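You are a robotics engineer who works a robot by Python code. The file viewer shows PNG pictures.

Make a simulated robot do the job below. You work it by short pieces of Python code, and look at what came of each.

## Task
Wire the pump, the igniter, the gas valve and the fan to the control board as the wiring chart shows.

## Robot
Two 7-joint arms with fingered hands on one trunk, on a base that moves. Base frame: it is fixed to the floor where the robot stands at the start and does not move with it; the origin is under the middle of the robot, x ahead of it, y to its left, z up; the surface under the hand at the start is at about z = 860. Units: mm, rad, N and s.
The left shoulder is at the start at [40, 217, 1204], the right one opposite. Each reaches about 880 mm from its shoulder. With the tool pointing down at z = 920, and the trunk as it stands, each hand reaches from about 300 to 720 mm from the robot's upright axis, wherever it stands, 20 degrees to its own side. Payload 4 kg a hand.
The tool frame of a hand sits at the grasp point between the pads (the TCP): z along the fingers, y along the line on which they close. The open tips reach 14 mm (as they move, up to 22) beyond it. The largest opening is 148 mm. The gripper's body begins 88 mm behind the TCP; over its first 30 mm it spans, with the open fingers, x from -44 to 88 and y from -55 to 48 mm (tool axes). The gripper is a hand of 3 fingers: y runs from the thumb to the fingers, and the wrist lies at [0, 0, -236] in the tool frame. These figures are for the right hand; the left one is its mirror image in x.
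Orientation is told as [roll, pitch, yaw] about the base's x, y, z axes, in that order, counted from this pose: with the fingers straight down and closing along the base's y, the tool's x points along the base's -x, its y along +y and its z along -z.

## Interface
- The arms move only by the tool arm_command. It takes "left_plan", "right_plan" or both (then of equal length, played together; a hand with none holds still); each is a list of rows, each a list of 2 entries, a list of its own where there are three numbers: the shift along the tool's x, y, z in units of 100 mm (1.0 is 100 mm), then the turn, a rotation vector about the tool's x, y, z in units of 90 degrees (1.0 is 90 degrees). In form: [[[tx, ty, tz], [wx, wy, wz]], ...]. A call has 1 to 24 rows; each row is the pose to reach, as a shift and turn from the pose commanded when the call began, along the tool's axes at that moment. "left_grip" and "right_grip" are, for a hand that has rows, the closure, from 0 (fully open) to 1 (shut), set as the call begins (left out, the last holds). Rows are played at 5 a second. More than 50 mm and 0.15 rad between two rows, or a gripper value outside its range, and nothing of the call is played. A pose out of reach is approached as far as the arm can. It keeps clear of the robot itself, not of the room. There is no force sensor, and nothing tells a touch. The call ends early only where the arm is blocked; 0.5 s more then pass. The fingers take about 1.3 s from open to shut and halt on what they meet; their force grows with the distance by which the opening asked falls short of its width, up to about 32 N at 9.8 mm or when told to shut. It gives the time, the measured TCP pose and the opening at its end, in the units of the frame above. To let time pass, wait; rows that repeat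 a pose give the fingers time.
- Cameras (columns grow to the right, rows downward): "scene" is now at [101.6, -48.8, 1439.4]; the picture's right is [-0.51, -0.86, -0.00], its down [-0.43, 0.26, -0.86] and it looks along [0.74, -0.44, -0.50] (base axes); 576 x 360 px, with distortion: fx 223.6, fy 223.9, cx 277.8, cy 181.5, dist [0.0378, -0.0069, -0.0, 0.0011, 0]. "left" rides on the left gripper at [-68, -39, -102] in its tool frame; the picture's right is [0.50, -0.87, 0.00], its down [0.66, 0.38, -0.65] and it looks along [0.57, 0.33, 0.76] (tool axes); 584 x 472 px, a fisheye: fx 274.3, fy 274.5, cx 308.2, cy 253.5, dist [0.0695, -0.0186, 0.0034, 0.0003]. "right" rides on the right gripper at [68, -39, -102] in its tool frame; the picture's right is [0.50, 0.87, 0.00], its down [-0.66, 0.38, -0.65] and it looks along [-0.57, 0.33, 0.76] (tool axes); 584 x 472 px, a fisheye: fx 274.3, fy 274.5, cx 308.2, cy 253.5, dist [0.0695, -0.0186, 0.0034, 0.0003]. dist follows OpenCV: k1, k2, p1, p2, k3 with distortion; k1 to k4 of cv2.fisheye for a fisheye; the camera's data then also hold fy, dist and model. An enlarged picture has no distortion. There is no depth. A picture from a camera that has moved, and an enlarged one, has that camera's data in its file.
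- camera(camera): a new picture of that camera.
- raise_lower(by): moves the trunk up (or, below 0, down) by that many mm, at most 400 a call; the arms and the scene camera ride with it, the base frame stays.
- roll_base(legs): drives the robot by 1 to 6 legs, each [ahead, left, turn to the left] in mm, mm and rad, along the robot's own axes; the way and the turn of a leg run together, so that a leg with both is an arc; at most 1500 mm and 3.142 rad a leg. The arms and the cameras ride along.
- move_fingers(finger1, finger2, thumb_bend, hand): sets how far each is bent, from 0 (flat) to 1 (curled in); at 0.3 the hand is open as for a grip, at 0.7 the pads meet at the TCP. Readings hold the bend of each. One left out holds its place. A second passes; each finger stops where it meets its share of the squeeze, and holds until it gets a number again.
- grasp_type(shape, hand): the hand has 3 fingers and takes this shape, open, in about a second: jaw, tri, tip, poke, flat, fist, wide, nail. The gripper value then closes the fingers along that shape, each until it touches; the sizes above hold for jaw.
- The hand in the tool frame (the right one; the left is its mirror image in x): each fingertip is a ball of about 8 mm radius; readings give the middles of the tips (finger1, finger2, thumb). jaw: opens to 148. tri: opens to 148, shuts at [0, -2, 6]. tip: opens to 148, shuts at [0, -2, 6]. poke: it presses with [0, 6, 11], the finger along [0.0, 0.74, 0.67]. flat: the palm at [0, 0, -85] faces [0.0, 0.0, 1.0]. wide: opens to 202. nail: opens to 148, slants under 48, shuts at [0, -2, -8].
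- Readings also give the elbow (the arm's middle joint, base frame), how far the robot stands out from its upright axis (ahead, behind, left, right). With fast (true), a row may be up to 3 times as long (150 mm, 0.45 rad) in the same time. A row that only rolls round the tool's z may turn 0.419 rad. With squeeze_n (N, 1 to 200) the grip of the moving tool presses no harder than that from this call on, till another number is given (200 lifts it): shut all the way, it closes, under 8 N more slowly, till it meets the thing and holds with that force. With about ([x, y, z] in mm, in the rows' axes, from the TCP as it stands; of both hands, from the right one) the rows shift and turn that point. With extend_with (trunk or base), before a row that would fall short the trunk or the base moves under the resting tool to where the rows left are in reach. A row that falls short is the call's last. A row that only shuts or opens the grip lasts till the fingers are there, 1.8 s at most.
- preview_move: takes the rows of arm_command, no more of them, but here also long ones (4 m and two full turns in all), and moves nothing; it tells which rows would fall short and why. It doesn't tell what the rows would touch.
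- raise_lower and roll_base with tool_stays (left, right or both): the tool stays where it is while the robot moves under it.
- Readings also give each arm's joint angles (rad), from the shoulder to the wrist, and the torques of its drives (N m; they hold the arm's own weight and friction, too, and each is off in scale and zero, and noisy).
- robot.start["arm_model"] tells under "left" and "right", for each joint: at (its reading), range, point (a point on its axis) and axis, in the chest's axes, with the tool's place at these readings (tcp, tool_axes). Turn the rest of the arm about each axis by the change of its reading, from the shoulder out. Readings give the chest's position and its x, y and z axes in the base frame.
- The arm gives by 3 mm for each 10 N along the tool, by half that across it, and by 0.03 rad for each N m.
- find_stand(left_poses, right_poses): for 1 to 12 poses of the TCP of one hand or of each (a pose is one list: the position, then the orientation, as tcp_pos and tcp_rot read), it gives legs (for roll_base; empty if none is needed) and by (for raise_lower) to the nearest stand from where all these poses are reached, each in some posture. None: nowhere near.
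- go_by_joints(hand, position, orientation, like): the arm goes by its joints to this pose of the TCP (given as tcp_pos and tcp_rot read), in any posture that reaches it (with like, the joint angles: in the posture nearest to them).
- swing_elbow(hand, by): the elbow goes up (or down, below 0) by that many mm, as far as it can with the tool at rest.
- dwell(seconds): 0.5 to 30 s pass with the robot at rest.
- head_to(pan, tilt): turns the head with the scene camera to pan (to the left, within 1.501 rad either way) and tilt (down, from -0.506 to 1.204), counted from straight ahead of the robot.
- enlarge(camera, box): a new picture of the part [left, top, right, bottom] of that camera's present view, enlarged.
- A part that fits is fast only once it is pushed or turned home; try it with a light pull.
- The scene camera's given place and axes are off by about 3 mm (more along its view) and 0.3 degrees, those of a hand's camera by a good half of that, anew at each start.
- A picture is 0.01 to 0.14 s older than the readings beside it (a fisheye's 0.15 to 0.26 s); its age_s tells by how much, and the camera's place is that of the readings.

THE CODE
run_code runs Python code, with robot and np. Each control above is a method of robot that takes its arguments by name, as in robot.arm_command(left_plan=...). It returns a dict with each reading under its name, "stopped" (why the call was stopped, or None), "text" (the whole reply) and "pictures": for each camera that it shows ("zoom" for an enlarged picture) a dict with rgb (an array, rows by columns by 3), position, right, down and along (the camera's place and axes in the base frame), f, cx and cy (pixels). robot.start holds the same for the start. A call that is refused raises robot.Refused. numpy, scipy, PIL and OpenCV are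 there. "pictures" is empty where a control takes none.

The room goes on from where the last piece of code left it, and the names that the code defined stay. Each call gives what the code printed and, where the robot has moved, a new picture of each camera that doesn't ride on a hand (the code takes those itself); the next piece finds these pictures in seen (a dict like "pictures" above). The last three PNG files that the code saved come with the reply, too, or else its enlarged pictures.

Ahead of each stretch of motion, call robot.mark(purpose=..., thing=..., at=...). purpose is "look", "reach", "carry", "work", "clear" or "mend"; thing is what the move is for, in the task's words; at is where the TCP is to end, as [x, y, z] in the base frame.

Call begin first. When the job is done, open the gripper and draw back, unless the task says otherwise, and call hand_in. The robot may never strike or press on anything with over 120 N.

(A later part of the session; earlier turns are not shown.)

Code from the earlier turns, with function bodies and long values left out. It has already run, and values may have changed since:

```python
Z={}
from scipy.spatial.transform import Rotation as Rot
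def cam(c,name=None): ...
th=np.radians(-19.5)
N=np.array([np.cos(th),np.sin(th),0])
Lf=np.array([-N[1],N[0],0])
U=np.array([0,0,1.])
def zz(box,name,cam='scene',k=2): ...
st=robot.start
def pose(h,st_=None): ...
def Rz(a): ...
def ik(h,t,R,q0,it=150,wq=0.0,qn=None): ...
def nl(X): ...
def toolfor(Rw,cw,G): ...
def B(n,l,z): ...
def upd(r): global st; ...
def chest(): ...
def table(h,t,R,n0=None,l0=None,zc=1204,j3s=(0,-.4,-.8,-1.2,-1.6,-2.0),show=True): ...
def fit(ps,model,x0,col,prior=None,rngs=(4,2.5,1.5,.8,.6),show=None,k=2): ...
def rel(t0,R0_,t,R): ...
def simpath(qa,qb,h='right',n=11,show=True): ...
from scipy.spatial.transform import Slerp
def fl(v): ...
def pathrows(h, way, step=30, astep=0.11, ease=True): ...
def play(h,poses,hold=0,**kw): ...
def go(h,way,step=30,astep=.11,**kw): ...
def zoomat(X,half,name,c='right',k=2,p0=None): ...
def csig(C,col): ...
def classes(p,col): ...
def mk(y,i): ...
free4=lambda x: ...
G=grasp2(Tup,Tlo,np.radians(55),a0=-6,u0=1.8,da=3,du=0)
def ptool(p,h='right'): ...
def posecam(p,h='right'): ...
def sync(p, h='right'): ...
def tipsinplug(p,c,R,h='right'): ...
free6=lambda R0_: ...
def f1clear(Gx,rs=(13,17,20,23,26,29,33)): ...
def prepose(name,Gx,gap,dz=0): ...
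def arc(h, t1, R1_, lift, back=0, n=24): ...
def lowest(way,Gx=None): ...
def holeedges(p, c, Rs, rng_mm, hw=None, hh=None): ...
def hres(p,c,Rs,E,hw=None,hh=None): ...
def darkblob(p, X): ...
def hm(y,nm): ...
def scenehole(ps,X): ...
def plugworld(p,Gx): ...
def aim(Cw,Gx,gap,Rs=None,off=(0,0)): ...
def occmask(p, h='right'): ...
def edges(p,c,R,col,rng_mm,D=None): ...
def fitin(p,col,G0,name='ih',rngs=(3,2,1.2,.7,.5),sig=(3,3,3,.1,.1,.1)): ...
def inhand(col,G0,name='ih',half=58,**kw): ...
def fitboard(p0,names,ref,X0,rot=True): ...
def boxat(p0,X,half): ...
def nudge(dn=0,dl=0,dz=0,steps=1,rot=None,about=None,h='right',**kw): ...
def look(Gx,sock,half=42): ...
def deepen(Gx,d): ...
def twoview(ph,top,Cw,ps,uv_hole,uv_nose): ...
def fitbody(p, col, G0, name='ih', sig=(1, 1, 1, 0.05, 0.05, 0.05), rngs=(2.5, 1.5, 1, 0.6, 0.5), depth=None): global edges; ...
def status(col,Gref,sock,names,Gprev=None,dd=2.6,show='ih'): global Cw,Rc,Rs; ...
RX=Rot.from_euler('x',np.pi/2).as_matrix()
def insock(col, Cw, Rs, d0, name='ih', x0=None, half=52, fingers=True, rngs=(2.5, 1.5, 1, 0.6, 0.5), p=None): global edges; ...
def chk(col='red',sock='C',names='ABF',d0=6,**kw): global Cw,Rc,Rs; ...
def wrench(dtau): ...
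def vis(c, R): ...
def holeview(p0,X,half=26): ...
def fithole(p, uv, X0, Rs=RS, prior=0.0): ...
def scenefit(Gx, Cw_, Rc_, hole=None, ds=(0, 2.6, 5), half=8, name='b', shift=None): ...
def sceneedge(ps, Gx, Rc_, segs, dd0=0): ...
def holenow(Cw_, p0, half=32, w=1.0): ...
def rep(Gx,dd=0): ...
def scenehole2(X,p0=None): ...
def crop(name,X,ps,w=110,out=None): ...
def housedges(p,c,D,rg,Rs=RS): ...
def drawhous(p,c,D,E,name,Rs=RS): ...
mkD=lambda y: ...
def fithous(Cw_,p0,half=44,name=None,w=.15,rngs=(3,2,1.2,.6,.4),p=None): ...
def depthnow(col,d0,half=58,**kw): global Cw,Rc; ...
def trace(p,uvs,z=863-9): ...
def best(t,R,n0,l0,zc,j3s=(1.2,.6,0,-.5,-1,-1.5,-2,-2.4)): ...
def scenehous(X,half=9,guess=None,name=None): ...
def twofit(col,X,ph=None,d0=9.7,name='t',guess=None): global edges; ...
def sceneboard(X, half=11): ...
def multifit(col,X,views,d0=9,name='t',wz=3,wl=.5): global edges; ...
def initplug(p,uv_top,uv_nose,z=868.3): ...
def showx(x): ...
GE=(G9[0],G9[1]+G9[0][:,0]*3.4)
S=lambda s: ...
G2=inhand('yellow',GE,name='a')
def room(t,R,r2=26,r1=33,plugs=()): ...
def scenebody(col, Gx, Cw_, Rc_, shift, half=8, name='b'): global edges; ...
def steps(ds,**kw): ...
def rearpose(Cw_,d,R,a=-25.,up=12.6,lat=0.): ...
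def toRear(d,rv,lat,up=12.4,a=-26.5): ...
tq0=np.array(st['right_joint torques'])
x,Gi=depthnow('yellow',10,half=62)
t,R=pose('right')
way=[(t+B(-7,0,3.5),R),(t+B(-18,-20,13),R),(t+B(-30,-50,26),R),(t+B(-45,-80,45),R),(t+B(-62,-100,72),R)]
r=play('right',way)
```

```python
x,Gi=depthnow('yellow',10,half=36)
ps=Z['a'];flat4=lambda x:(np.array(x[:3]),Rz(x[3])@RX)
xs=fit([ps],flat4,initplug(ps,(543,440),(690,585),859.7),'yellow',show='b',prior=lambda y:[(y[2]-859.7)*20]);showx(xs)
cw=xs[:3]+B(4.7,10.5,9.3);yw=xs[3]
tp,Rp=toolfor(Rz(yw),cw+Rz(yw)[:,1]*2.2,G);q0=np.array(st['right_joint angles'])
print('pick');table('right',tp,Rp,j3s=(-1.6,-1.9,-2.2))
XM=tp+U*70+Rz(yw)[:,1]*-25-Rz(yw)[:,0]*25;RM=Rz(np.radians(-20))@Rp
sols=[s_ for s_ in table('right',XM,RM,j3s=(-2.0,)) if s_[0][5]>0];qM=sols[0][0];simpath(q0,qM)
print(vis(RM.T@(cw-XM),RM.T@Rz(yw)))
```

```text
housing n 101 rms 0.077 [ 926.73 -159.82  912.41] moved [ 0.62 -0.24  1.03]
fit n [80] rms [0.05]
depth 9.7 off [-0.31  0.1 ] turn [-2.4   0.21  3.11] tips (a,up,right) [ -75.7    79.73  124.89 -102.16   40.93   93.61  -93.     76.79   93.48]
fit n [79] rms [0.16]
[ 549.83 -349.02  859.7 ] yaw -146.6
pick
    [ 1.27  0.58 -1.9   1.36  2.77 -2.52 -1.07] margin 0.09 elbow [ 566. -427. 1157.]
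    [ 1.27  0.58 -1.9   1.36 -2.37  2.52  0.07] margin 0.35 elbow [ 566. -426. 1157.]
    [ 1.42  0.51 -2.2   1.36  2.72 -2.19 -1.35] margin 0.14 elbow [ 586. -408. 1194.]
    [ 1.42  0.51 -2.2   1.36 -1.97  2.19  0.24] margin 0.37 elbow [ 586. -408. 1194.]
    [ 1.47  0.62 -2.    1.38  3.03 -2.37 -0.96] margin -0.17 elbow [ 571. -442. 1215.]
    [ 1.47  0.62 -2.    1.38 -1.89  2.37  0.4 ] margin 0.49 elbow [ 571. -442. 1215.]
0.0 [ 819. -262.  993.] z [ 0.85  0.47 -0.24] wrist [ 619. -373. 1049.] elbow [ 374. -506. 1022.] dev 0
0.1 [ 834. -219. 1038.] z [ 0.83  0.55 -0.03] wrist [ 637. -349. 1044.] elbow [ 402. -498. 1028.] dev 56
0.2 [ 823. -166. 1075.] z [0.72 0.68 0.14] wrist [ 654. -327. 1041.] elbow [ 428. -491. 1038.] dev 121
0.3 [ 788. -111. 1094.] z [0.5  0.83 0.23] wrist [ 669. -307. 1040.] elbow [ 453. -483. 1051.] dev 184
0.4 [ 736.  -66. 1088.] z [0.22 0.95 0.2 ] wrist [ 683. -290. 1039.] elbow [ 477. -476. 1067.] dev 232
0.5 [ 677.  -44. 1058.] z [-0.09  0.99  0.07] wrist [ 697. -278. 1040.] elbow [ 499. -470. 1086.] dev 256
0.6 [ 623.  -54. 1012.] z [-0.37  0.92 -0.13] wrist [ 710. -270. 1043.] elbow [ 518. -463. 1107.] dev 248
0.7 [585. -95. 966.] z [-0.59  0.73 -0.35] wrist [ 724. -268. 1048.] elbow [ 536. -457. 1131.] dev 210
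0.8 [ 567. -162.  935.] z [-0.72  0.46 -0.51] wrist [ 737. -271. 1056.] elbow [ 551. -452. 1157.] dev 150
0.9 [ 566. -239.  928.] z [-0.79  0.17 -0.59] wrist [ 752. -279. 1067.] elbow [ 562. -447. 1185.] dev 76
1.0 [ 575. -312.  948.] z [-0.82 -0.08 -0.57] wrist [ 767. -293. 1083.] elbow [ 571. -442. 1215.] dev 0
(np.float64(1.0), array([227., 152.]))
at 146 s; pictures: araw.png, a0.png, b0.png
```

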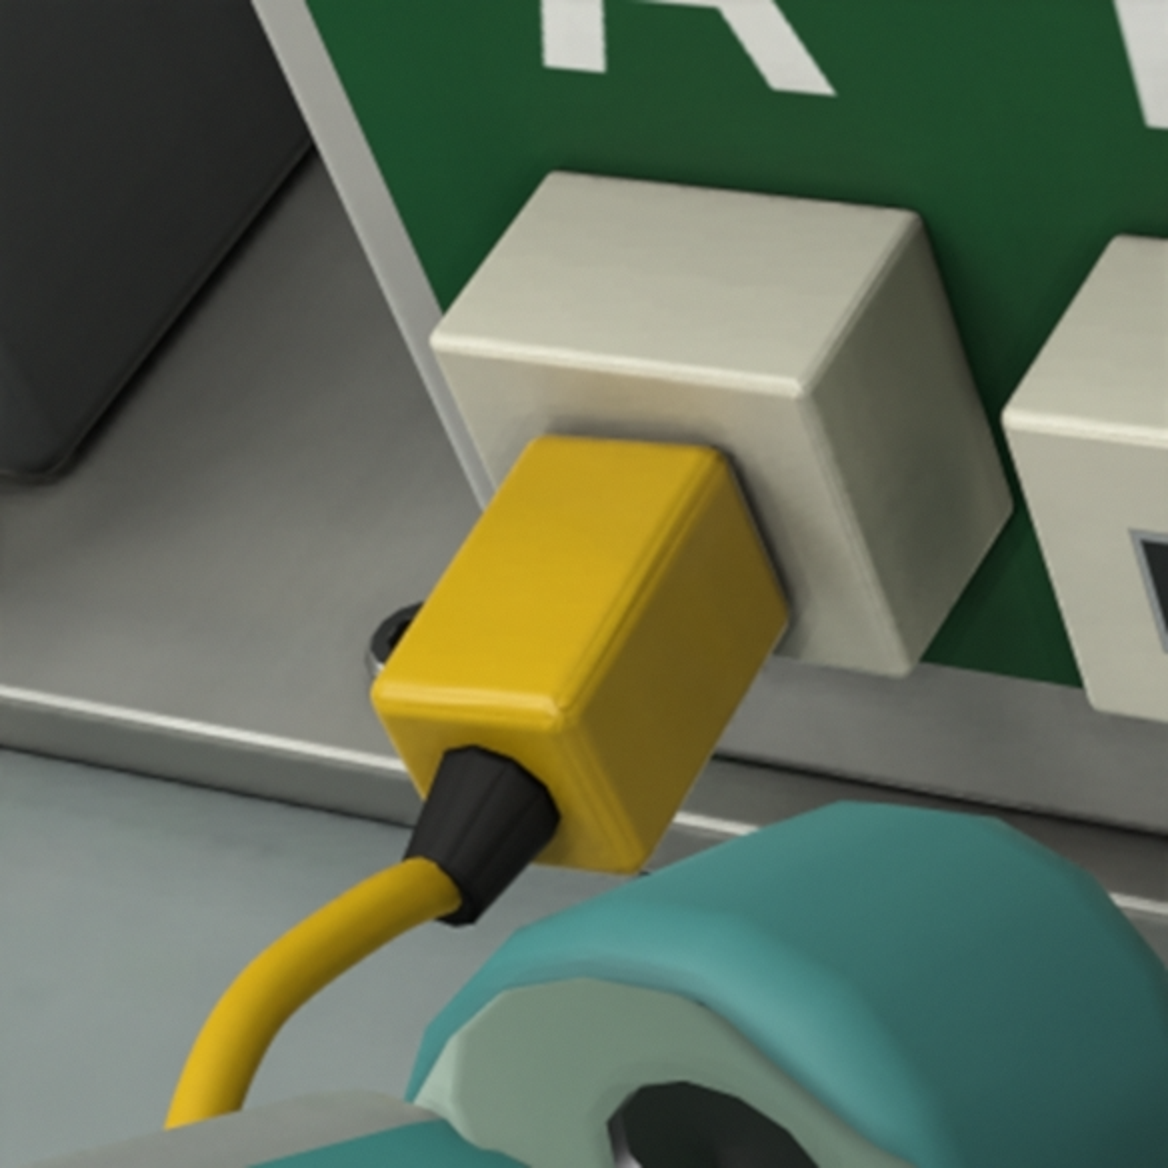

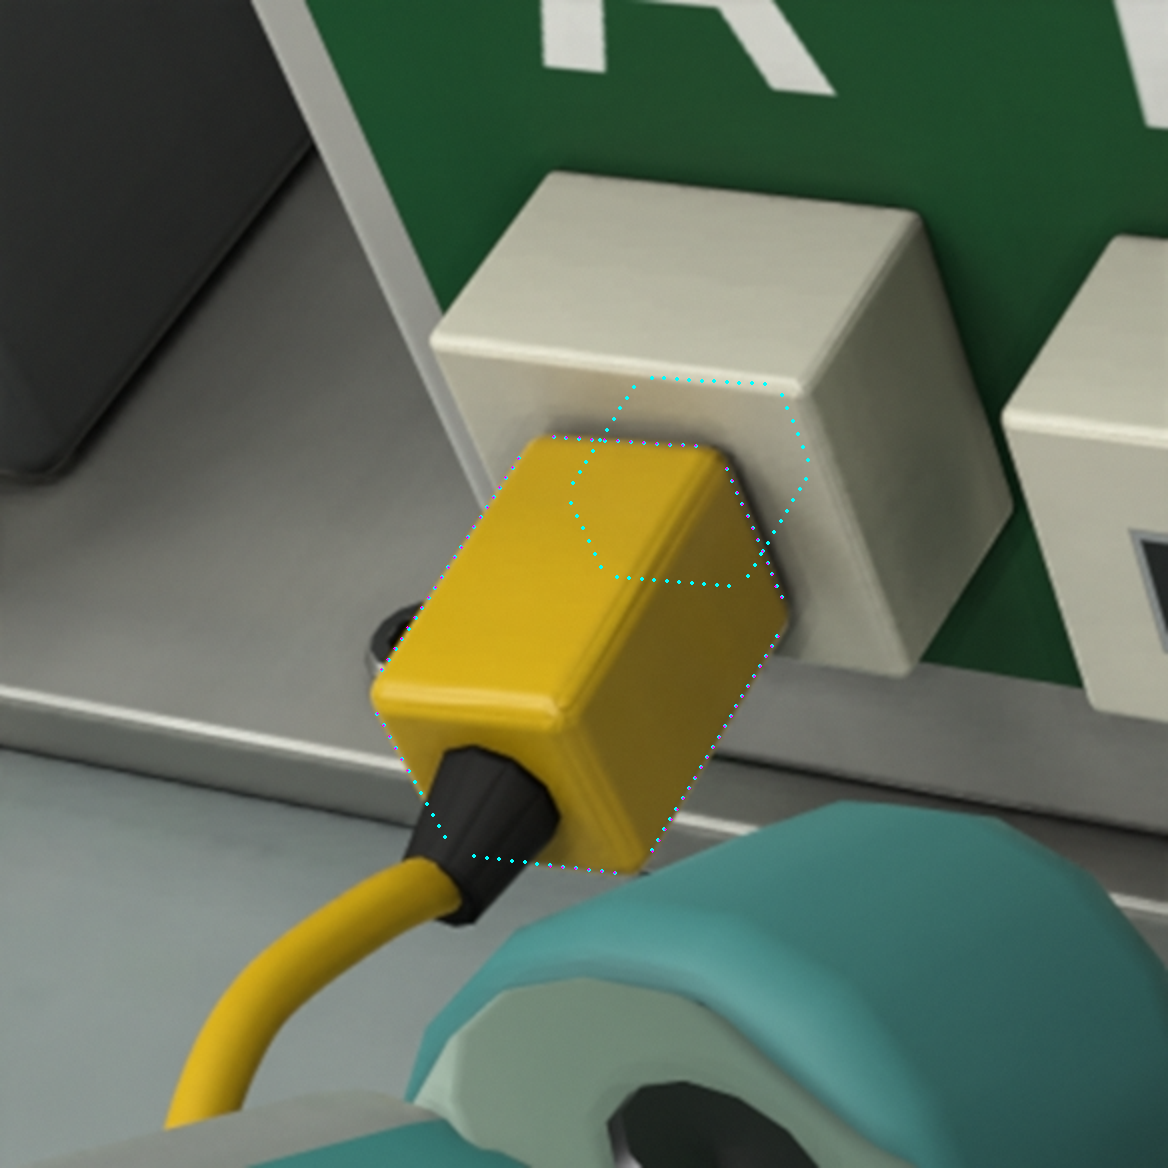

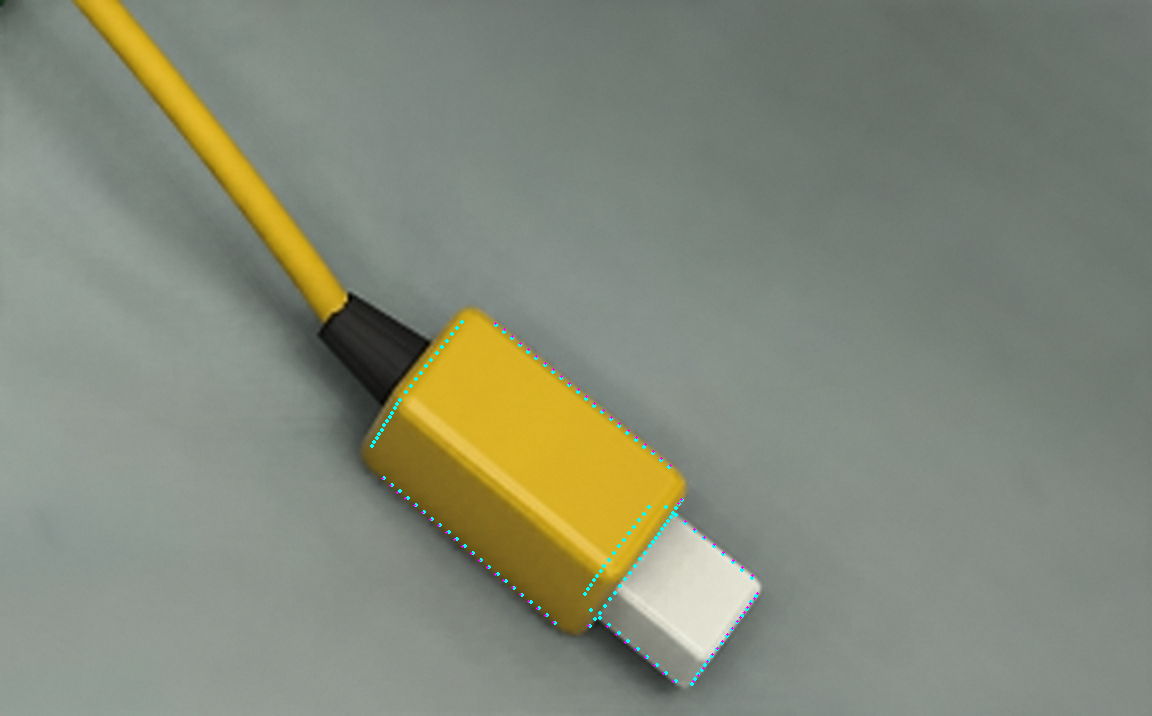

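```python
t,R=pose('right');Ry=lambda deg:Rz(th+np.radians(deg))@G[0].T
sl=Slerp([0,1],Rot.from_matrix([R,Ry(136)]));S=lambda s:sl(s).as_matrix()
way=[(B(785,-280,1015),S(.2)),(B(715,-310,1030),S(.5)),(B(640,-325,1010),S(.85)),(B(605,-325,985),Ry(145)),(B(585,-322,960),Ry(172))]
for w in way:
    print(nl(w[0]),[(q.round(2).tolist(),round(float(m),2)) for q,m,el in table('right',*w,j3s=(-1.0,-1.6),show=False) if q[5]>0],'wrist',nl(w[0]-w[1][:,2]*236).round())
rows=pathrows('right',way,step=36,astep=.145);print(len(rows));lowest(rows)
print(vis(way[-1][1].T@(cw-way[-1][0]),way[-1][1].T@Rz(yw)))
r=robot.preview_move(right_plan=[rel(t,R,*w) for w in rows[:24]]);print(r['text'])
r=robot.preview_move(right_plan=[rel(t,R,*w) for w in way+[(tp+U*40,Ry(200)),(tp+U*20,Rp),(tp,Rp)]]);print(r['text'])
```

```text
[ 785. -280. 1015.] [([0.61, 1.09, -1.0, 1.66, -0.02, 0.46, 2.87], 0.13), ([1.03, 1.14, -1.6, 1.66, 0.58, 0.58, 2.32], 0.68)] wrist [ 630. -458. 1028.]
[ 715. -310. 1030.] [([0.76, 1.03, -1.0, 1.24, -0.73, 1.55, 2.28], 0.72), ([1.1, 1.08, -1.6, 1.24, -0.39, 1.51, 2.06], 0.94)] wrist [ 683. -544. 1037.]
[ 640. -325. 1010.] [([0.94, 0.95, -1.0, 1.17, -1.61, 2.3, 1.38], 0.56), ([1.26, 0.99, -1.6, 1.17, -1.2, 2.08, 1.32], 0.79)] wrist [ 738. -521. 1097.]
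[ 605. -325.  985.] [([0.97, 0.9, -1.0, 1.33, -2.08, 2.57, 0.91], 0.29), ([1.31, 0.95, -1.6, 1.33, -1.56, 2.17, 1.02], 0.69)] wrist [ 747. -456. 1120.]
[ 585. -322.  960.] [([1.27, 0.78, -1.6, 1.31, -2.04, 2.55, 0.52], 0.31)] wrist [ 771. -374. 1095.]
25
lowest (np.float64(82.51787432981018), 'f2pip') foremost (np.float64(847.567478678364), 'f1tip')
(np.float64(1.0), array([217., 149.]))
right hand would fall short: row 24 (row 24: joint 4 at its end (1 is at the shoulder); short by 4.0 mm and 2.88 rad; another posture of the arm reaches the last pose; with extend_with the robot looks for a place from which the rows are in reach)
right fingertips at the last pose, as now bent (base frame): [[422.0, -497.0, 988.0], [466.0, -475.0, 960.0], [442.0, -504.0, 960.0]]
right hand would fall short: row 5, 6, 7, 8 (row 5: joint 4 at its end (1 is at the shoulder); short by 16.0 mm and 2.95 rad; another posture of the arm reaches the last pose; with extend_with the robot looks for a place from which the rows are in reach)
right fingertips at the last pose, as now bent (base frame): [[398.0, -533.0, 902.0], [413.0, -486.0, 874.0], [417.0, -522.0, 874.0]]
at 146 s; pictures: scene
```

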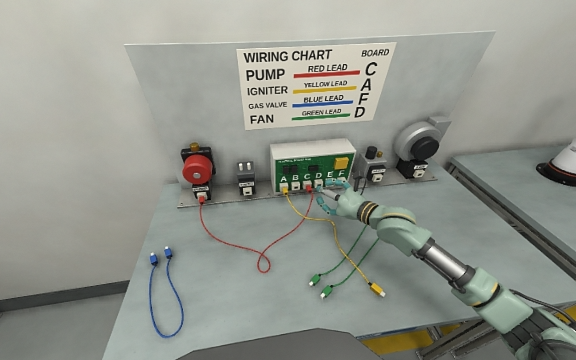

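```python
def rels(t0,R0_,poses):
    out=[];prev=np.zeros(3)
    for t_,R_ in poses:
        v=Rot.from_matrix(R0_.T@R_).as_rotvec();n_=np.linalg.norm(v)
        if n_>1e-6:
            v2=v*(1-2*np.pi/n_)
            if np.linalg.norm(v2-prev)<np.linalg.norm(v-prev):v=v2
        prev=v;out.append([fl(R0_.T@(t_-t0)/100),fl(v/(np.pi/2))])
    return out
def prev(poses):
    t_,R_=pose('right');s_=robot.preview_move(right_plan=rels(t_,R_,poses))['text'];print(s_.split('\n')[0]);return 'every row' in s_
prev(rows[:24]);prev(rows[1::2]+[(tp+U*40,Ry(190)),(tp+U*30,Ry(200)),(tp+U*20,Rp),(tp,Rp)])
```

```text
every row is in reach
every row is in reach
at 146 s; pictures: scene
```

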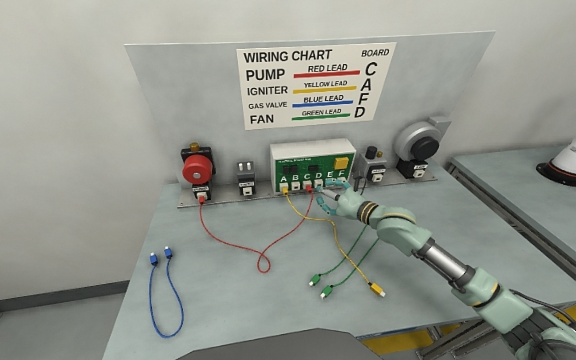

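```python
def play(h,poses,hold=0,**kw):
    t0,R0_=pose(h);poses=list(poses)+[poses[-1]]*hold
    while poses:
        ch,poses=poses[:24],poses[24:]
        r=upd(robot.arm_command(**{h+'_plan':rels(t0,R0_,ch)},**kw));t0,R0_=ch[-1]
        if r['stopped']:break
    t,R=pose(h);print('t',st['time_s'],'at',nl(t),'err',nl(t-ch[-1][0]),'rot err deg',np.degrees(Rot.from_matrix(R@ch[-1][1].T).as_rotvec()),'q',np.array(st[h+'_joint angles']),'elbow z',st[h+'_elbow'][2])
    if 'short' in r['text'] or 'block' in r['text']: print(r['text'][:600])
    return r
way[-1]=(B(586,-322,962),Ry(164));rows=pathrows('right',way,step=36,astep=.145);print(len(rows))
robot.mark(purpose='reach',thing='second plug of the yellow lead',at=fl(tp))
r=play('right',rows);print(r['stopped'])
Rc=cam('right','r');p=zoomat(cw,34,'araw',p0=Rc)
x=fit([p],flat4,np.r_[cw,yw],'yellow',show='a',rngs=(6,4,2.5,1.5,.8,.6),prior=lambda y:[(y[2]-868.8)*.02]);showx(x)
```

```text
24
t 151.1 at [ 586.48 -323.38  965.1 ] err [ 0.48 -1.38  3.1 ] rot err deg [0.25 0.09 0.19] q [ 1.45  0.83 -1.9   1.34 -1.61  2.22  0.73] elbow z 1218.9
None
fit n [103] rms [0.07]
[ 556.81 -343.67  869.58] yaw -146.7
at 151 s; pictures: scene, r.png, araw.png, a0.png
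```

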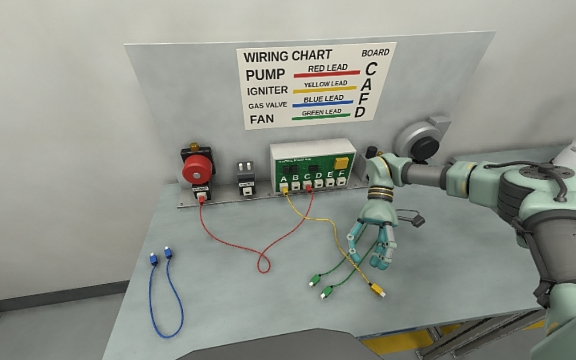

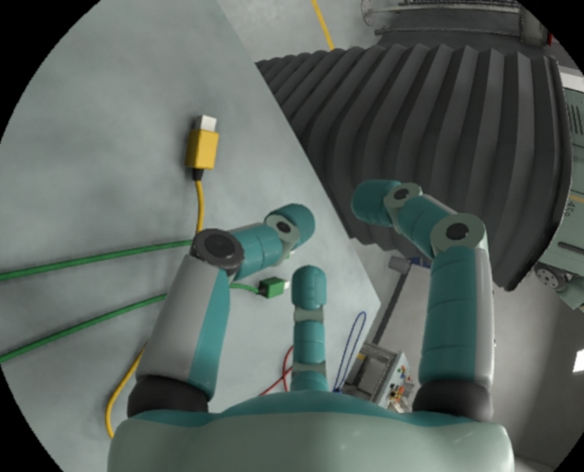

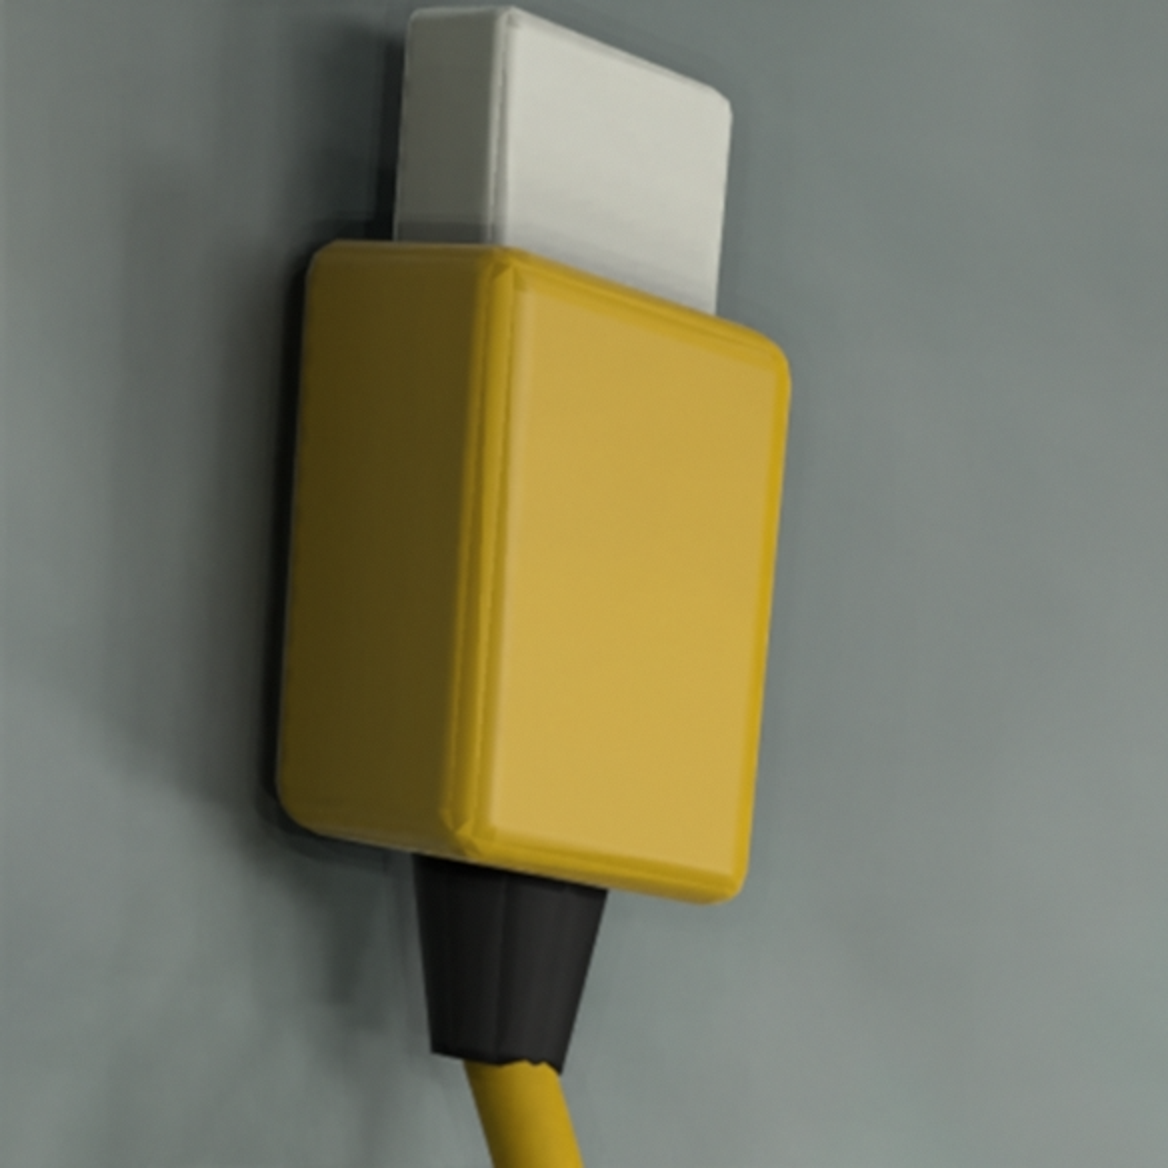

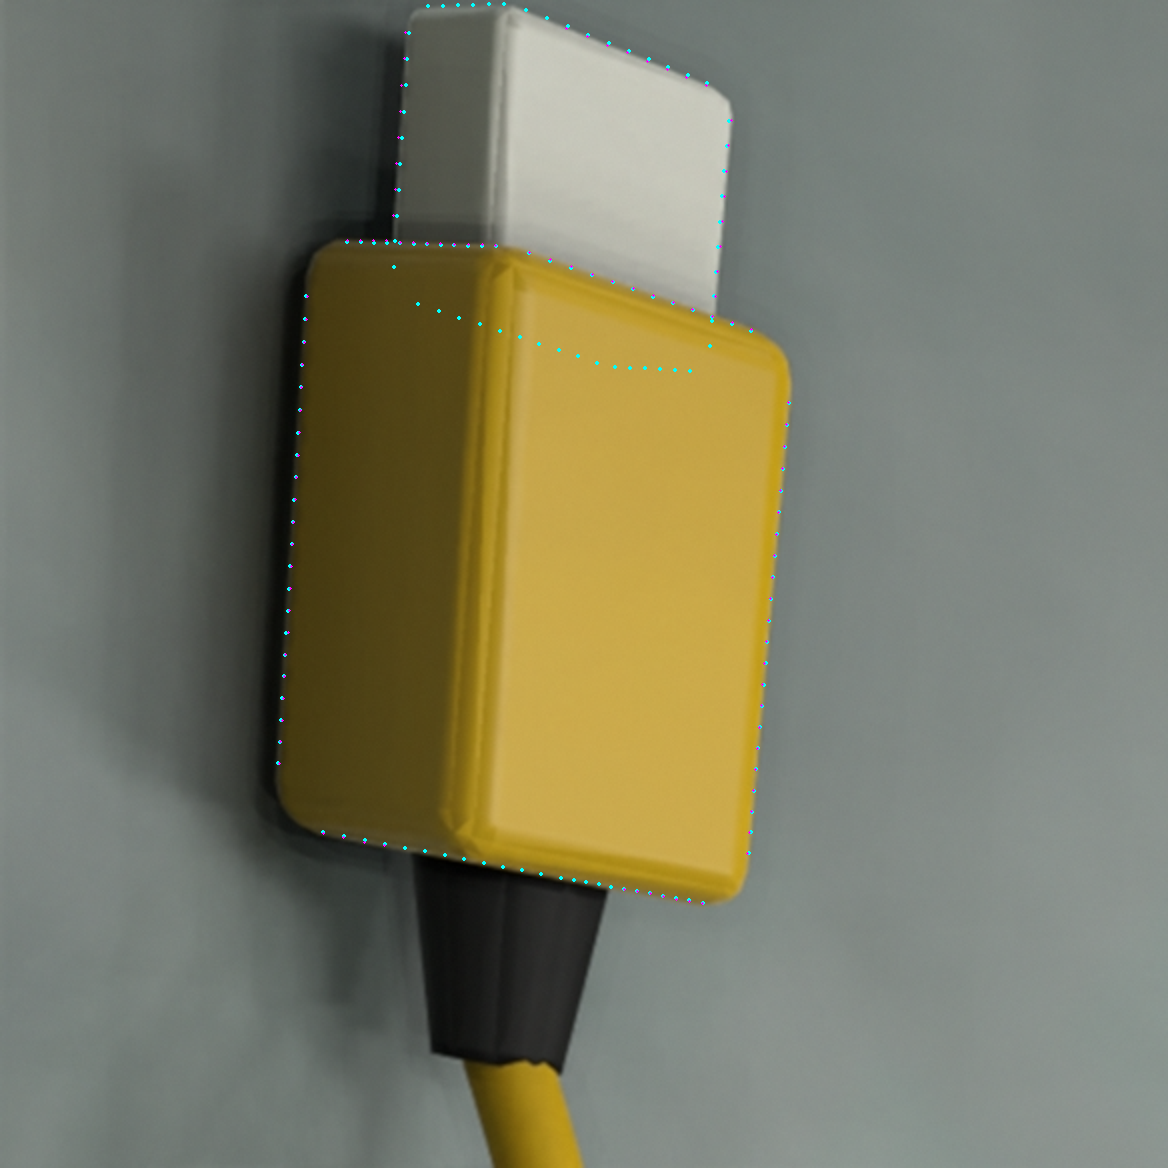

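```python
cw,yw=x[:3].copy(),x[3];cw[2]-=.2;sync(Rc)
tp,Rp=toolfor(Rz(yw),cw+Rz(yw)[:,1]*3.5,G);t,R=pose('right');sl=Slerp([0,1],Rot.from_matrix([R,Rp]))
way=[(tp+(t-tp)*[.4,.4,.65],sl(.65).as_matrix()),(tp+U*30+(t-tp)*[.06,.06,0],sl(.98).as_matrix()),(tp+U*14,Rp),(tp+U*5,Rp),(tp,Rp)]
rows=pathrows('right',way[:3],step=24,astep=.12)+way[3:]
Gw=(G[0]@RX,G[1])
if prev(rows):
    r=play('right',rows);print(r['stopped'])
    Rc=cam('right','r');p=zoomat(cw,52,'araw',p0=Rc)
    Gp=fitin(p,'yellow',(Gw[0],G[1]-G[0][:,1]*3.5),name='a',rngs=(4,3,2,1.2,.7,.5))
    zoomat(cw-U*9,16,'b','scene')
```

```text
every row is in reach
t 154.7 at [ 568.88 -352.74  875.4 ] err [-1.6   0.31 -2.73] rot err deg [-0.2  -0.28  0.1 ] q [ 1.44  0.52 -2.21  1.37 -1.96  2.17  0.26] elbow z 1198.8
None
fit n [70] rms [0.04]
plug in tool [-11.52   7.57  13.7 ] turn [-0.65 -0.84 -0.16] tips in plug [ 15.33  29.72 -22.89 -10.71   1.49  18.45  -5.26   1.64 -18.4 ]
at 155 s; pictures: scene, araw.png, a0.png, b.png
```

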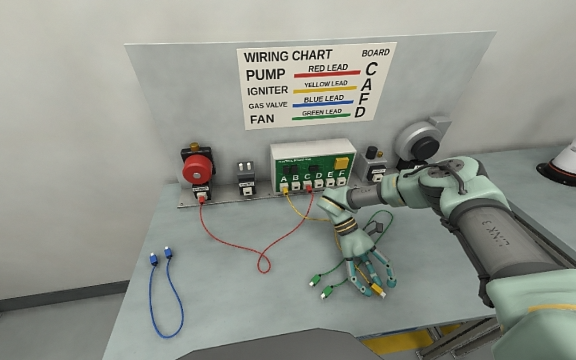

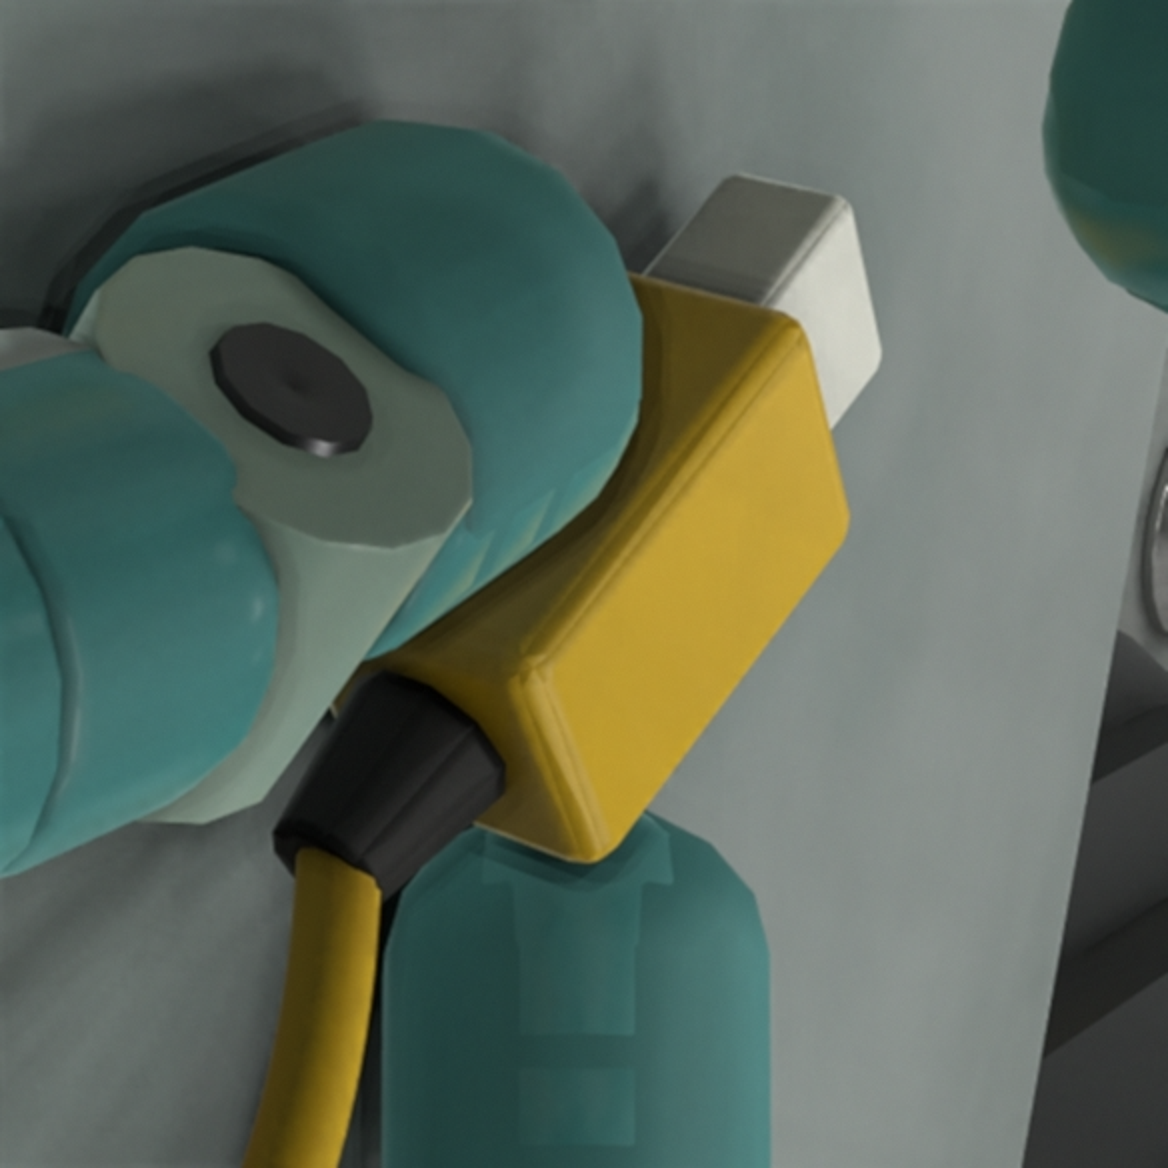

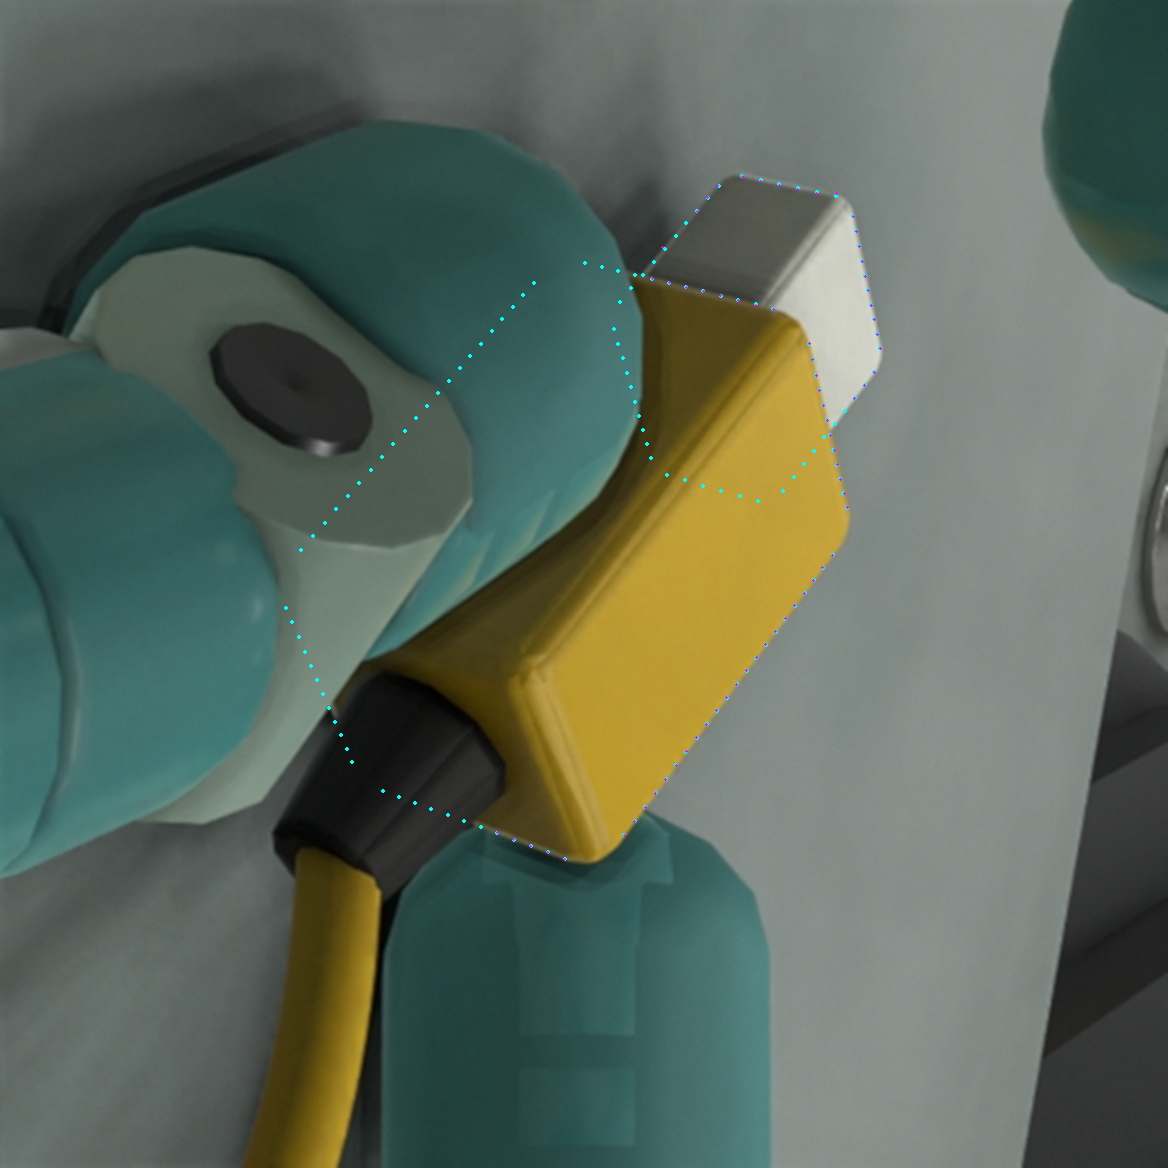

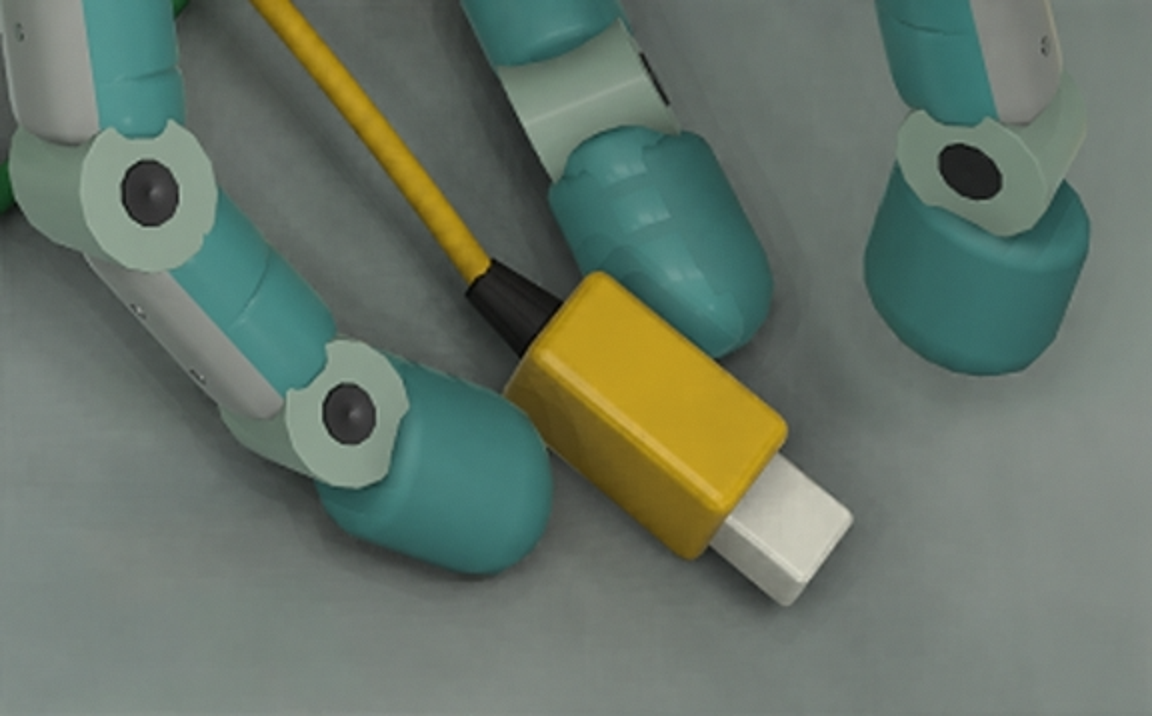

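```python
r=upd(robot.move_fingers(finger2=0.72,hand='right'));print(st['right_bend'],st['right_fingertips'])
G1=inhand('yellow',Gp,name='a')
Gm=Slerp([0,1],Rot.from_matrix([G2[0],GE[0]]))(.4).as_matrix();GEw=(Gm@RX,(G2[1]+GE[1])/2)
XI=B(926,-24,912);t1,R1=aim(XI,GEw,32,off=(0,3));print(nl(t1),Rz(-th)@R1[:,2])
sols=table('right',t1,R1,j3s=(-.3,-.6,-.9,-1.2))
t,R=pose('right');qa=ik('right',*(lambda c_,Rb_:(Rb_.T@(t+U*50-c_),Rb_.T@R))(*chest()),st['right_joint angles'])[0];print(qa)
qb=[s_[0] for s_ in sols if s_[0][5]<0][2];simpath(qa,qb)
```

```text
[0.57, 0.59, 0.7] [[27.5, 16.3, 7.1], [-22.8, 14.1, 8.3], [0.4, -5.5, 7.2]]
fit n [70] rms [0.04]
plug in tool [-9.44  6.54 14.23] turn [-0.25  3.44 -0.02] tips in plug [ 15.55  29.69 -19.7   -8.9    1.1   13.79  -4.75   1.65 -16.31]
[863.57 -10.36 926.07] [ 0.83 -0.17 -0.53]
    [ 0.43 -0.47 -0.3   1.38 -0.49 -1.27  1.63] margin -0.06 elbow [421. -79. 980.]
    [ 0.43 -0.47 -0.3   1.38  1.95  1.27 -2.22] margin -0.06 elbow [421. -79. 980.]
    [ 0.54 -0.27 -0.6   1.38 -0.2  -1.52  1.94] margin 0.13 elbow [ 459. -139.  974.]
    [ 0.54 -0.27 -0.6   1.38  2.05  1.52 -2.08] margin 0.13 elbow [ 459. -139.  974.]
    [ 0.69 -0.11 -0.9   1.38  0.1  -1.7   2.26] margin 0.29 elbow [ 503. -188.  993.]
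    [ 0.69 -0.11 -0.9   1.38  2.2   1.7  -1.92] margin 0.29 elbow [ 503. -188.  993.]
    [ 0.86 -0.01 -1.2   1.38  0.38 -1.81  2.56] margin 0.39 elbow [ 545. -221. 1031.]
    [ 0.86 -0.01 -1.2   1.38  2.39  1.81 -1.71] margin 0.39 elbow [ 545. -221. 1031.]
[ 1.54  0.55 -2.23  1.47 -1.95  2.24  0.24]
0.0 [ 569. -353.  926.] z [-0.73 -0.36 -0.58] wrist [ 742. -269. 1062.] elbow [ 583. -422. 1233.] dev 0
0.1 [ 594. -255.  871.] z [-0.62 -0.15 -0.77] wrist [ 739. -219. 1053.] elbow [ 592. -399. 1208.] dev 71
0.2 [ 615. -129.  848.] z [-0.5   0.18 -0.85] wrist [ 733. -171. 1047.] elbow [ 596. -375. 1181.] dev 136
0.3 [639.   1. 865.] z [-0.36  0.54 -0.76] wrist [ 723. -127. 1044.] elbow [ 597. -350. 1154.] dev 188
0.4 [676. 109. 919.] z [-0.16  0.83 -0.53] wrist [ 713.  -88. 1044.] elbow [ 593. -326. 1127.] dev 220
0.5 [728. 173. 988.] z [ 0.11  0.96 -0.24] wrist [ 702.  -54. 1045.] elbow [ 586. -302. 1101.] dev 231
0.6 [ 793.  187. 1044.] z [ 0.43  0.9  -0.02] wrist [ 692.  -26. 1049.] elbow [ 575. -278. 1075.] dev 218
0.7 [ 854.  158. 1066.] z [0.73 0.69 0.06] wrist [ 683.   -3. 1052.] elbow [ 561. -255. 1052.] dev 183
0.8 [ 894.  103. 1045.] z [ 0.92  0.38 -0.04] wrist [ 676.   13. 1055.] elbow [ 544. -232. 1030.] dev 130
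0.9 [898.  43. 992.] z [ 0.96  0.08 -0.27] wrist [ 672.   24. 1055.] elbow [ 525. -210. 1010.] dev 66
1.0 [864. -10. 926.] z [ 0.83 -0.17 -0.53] wrist [ 668.   29. 1052.] elbow [ 503. -188.  993.] dev 0
at 156 s; pictures: scene, araw.png, a0.png
```

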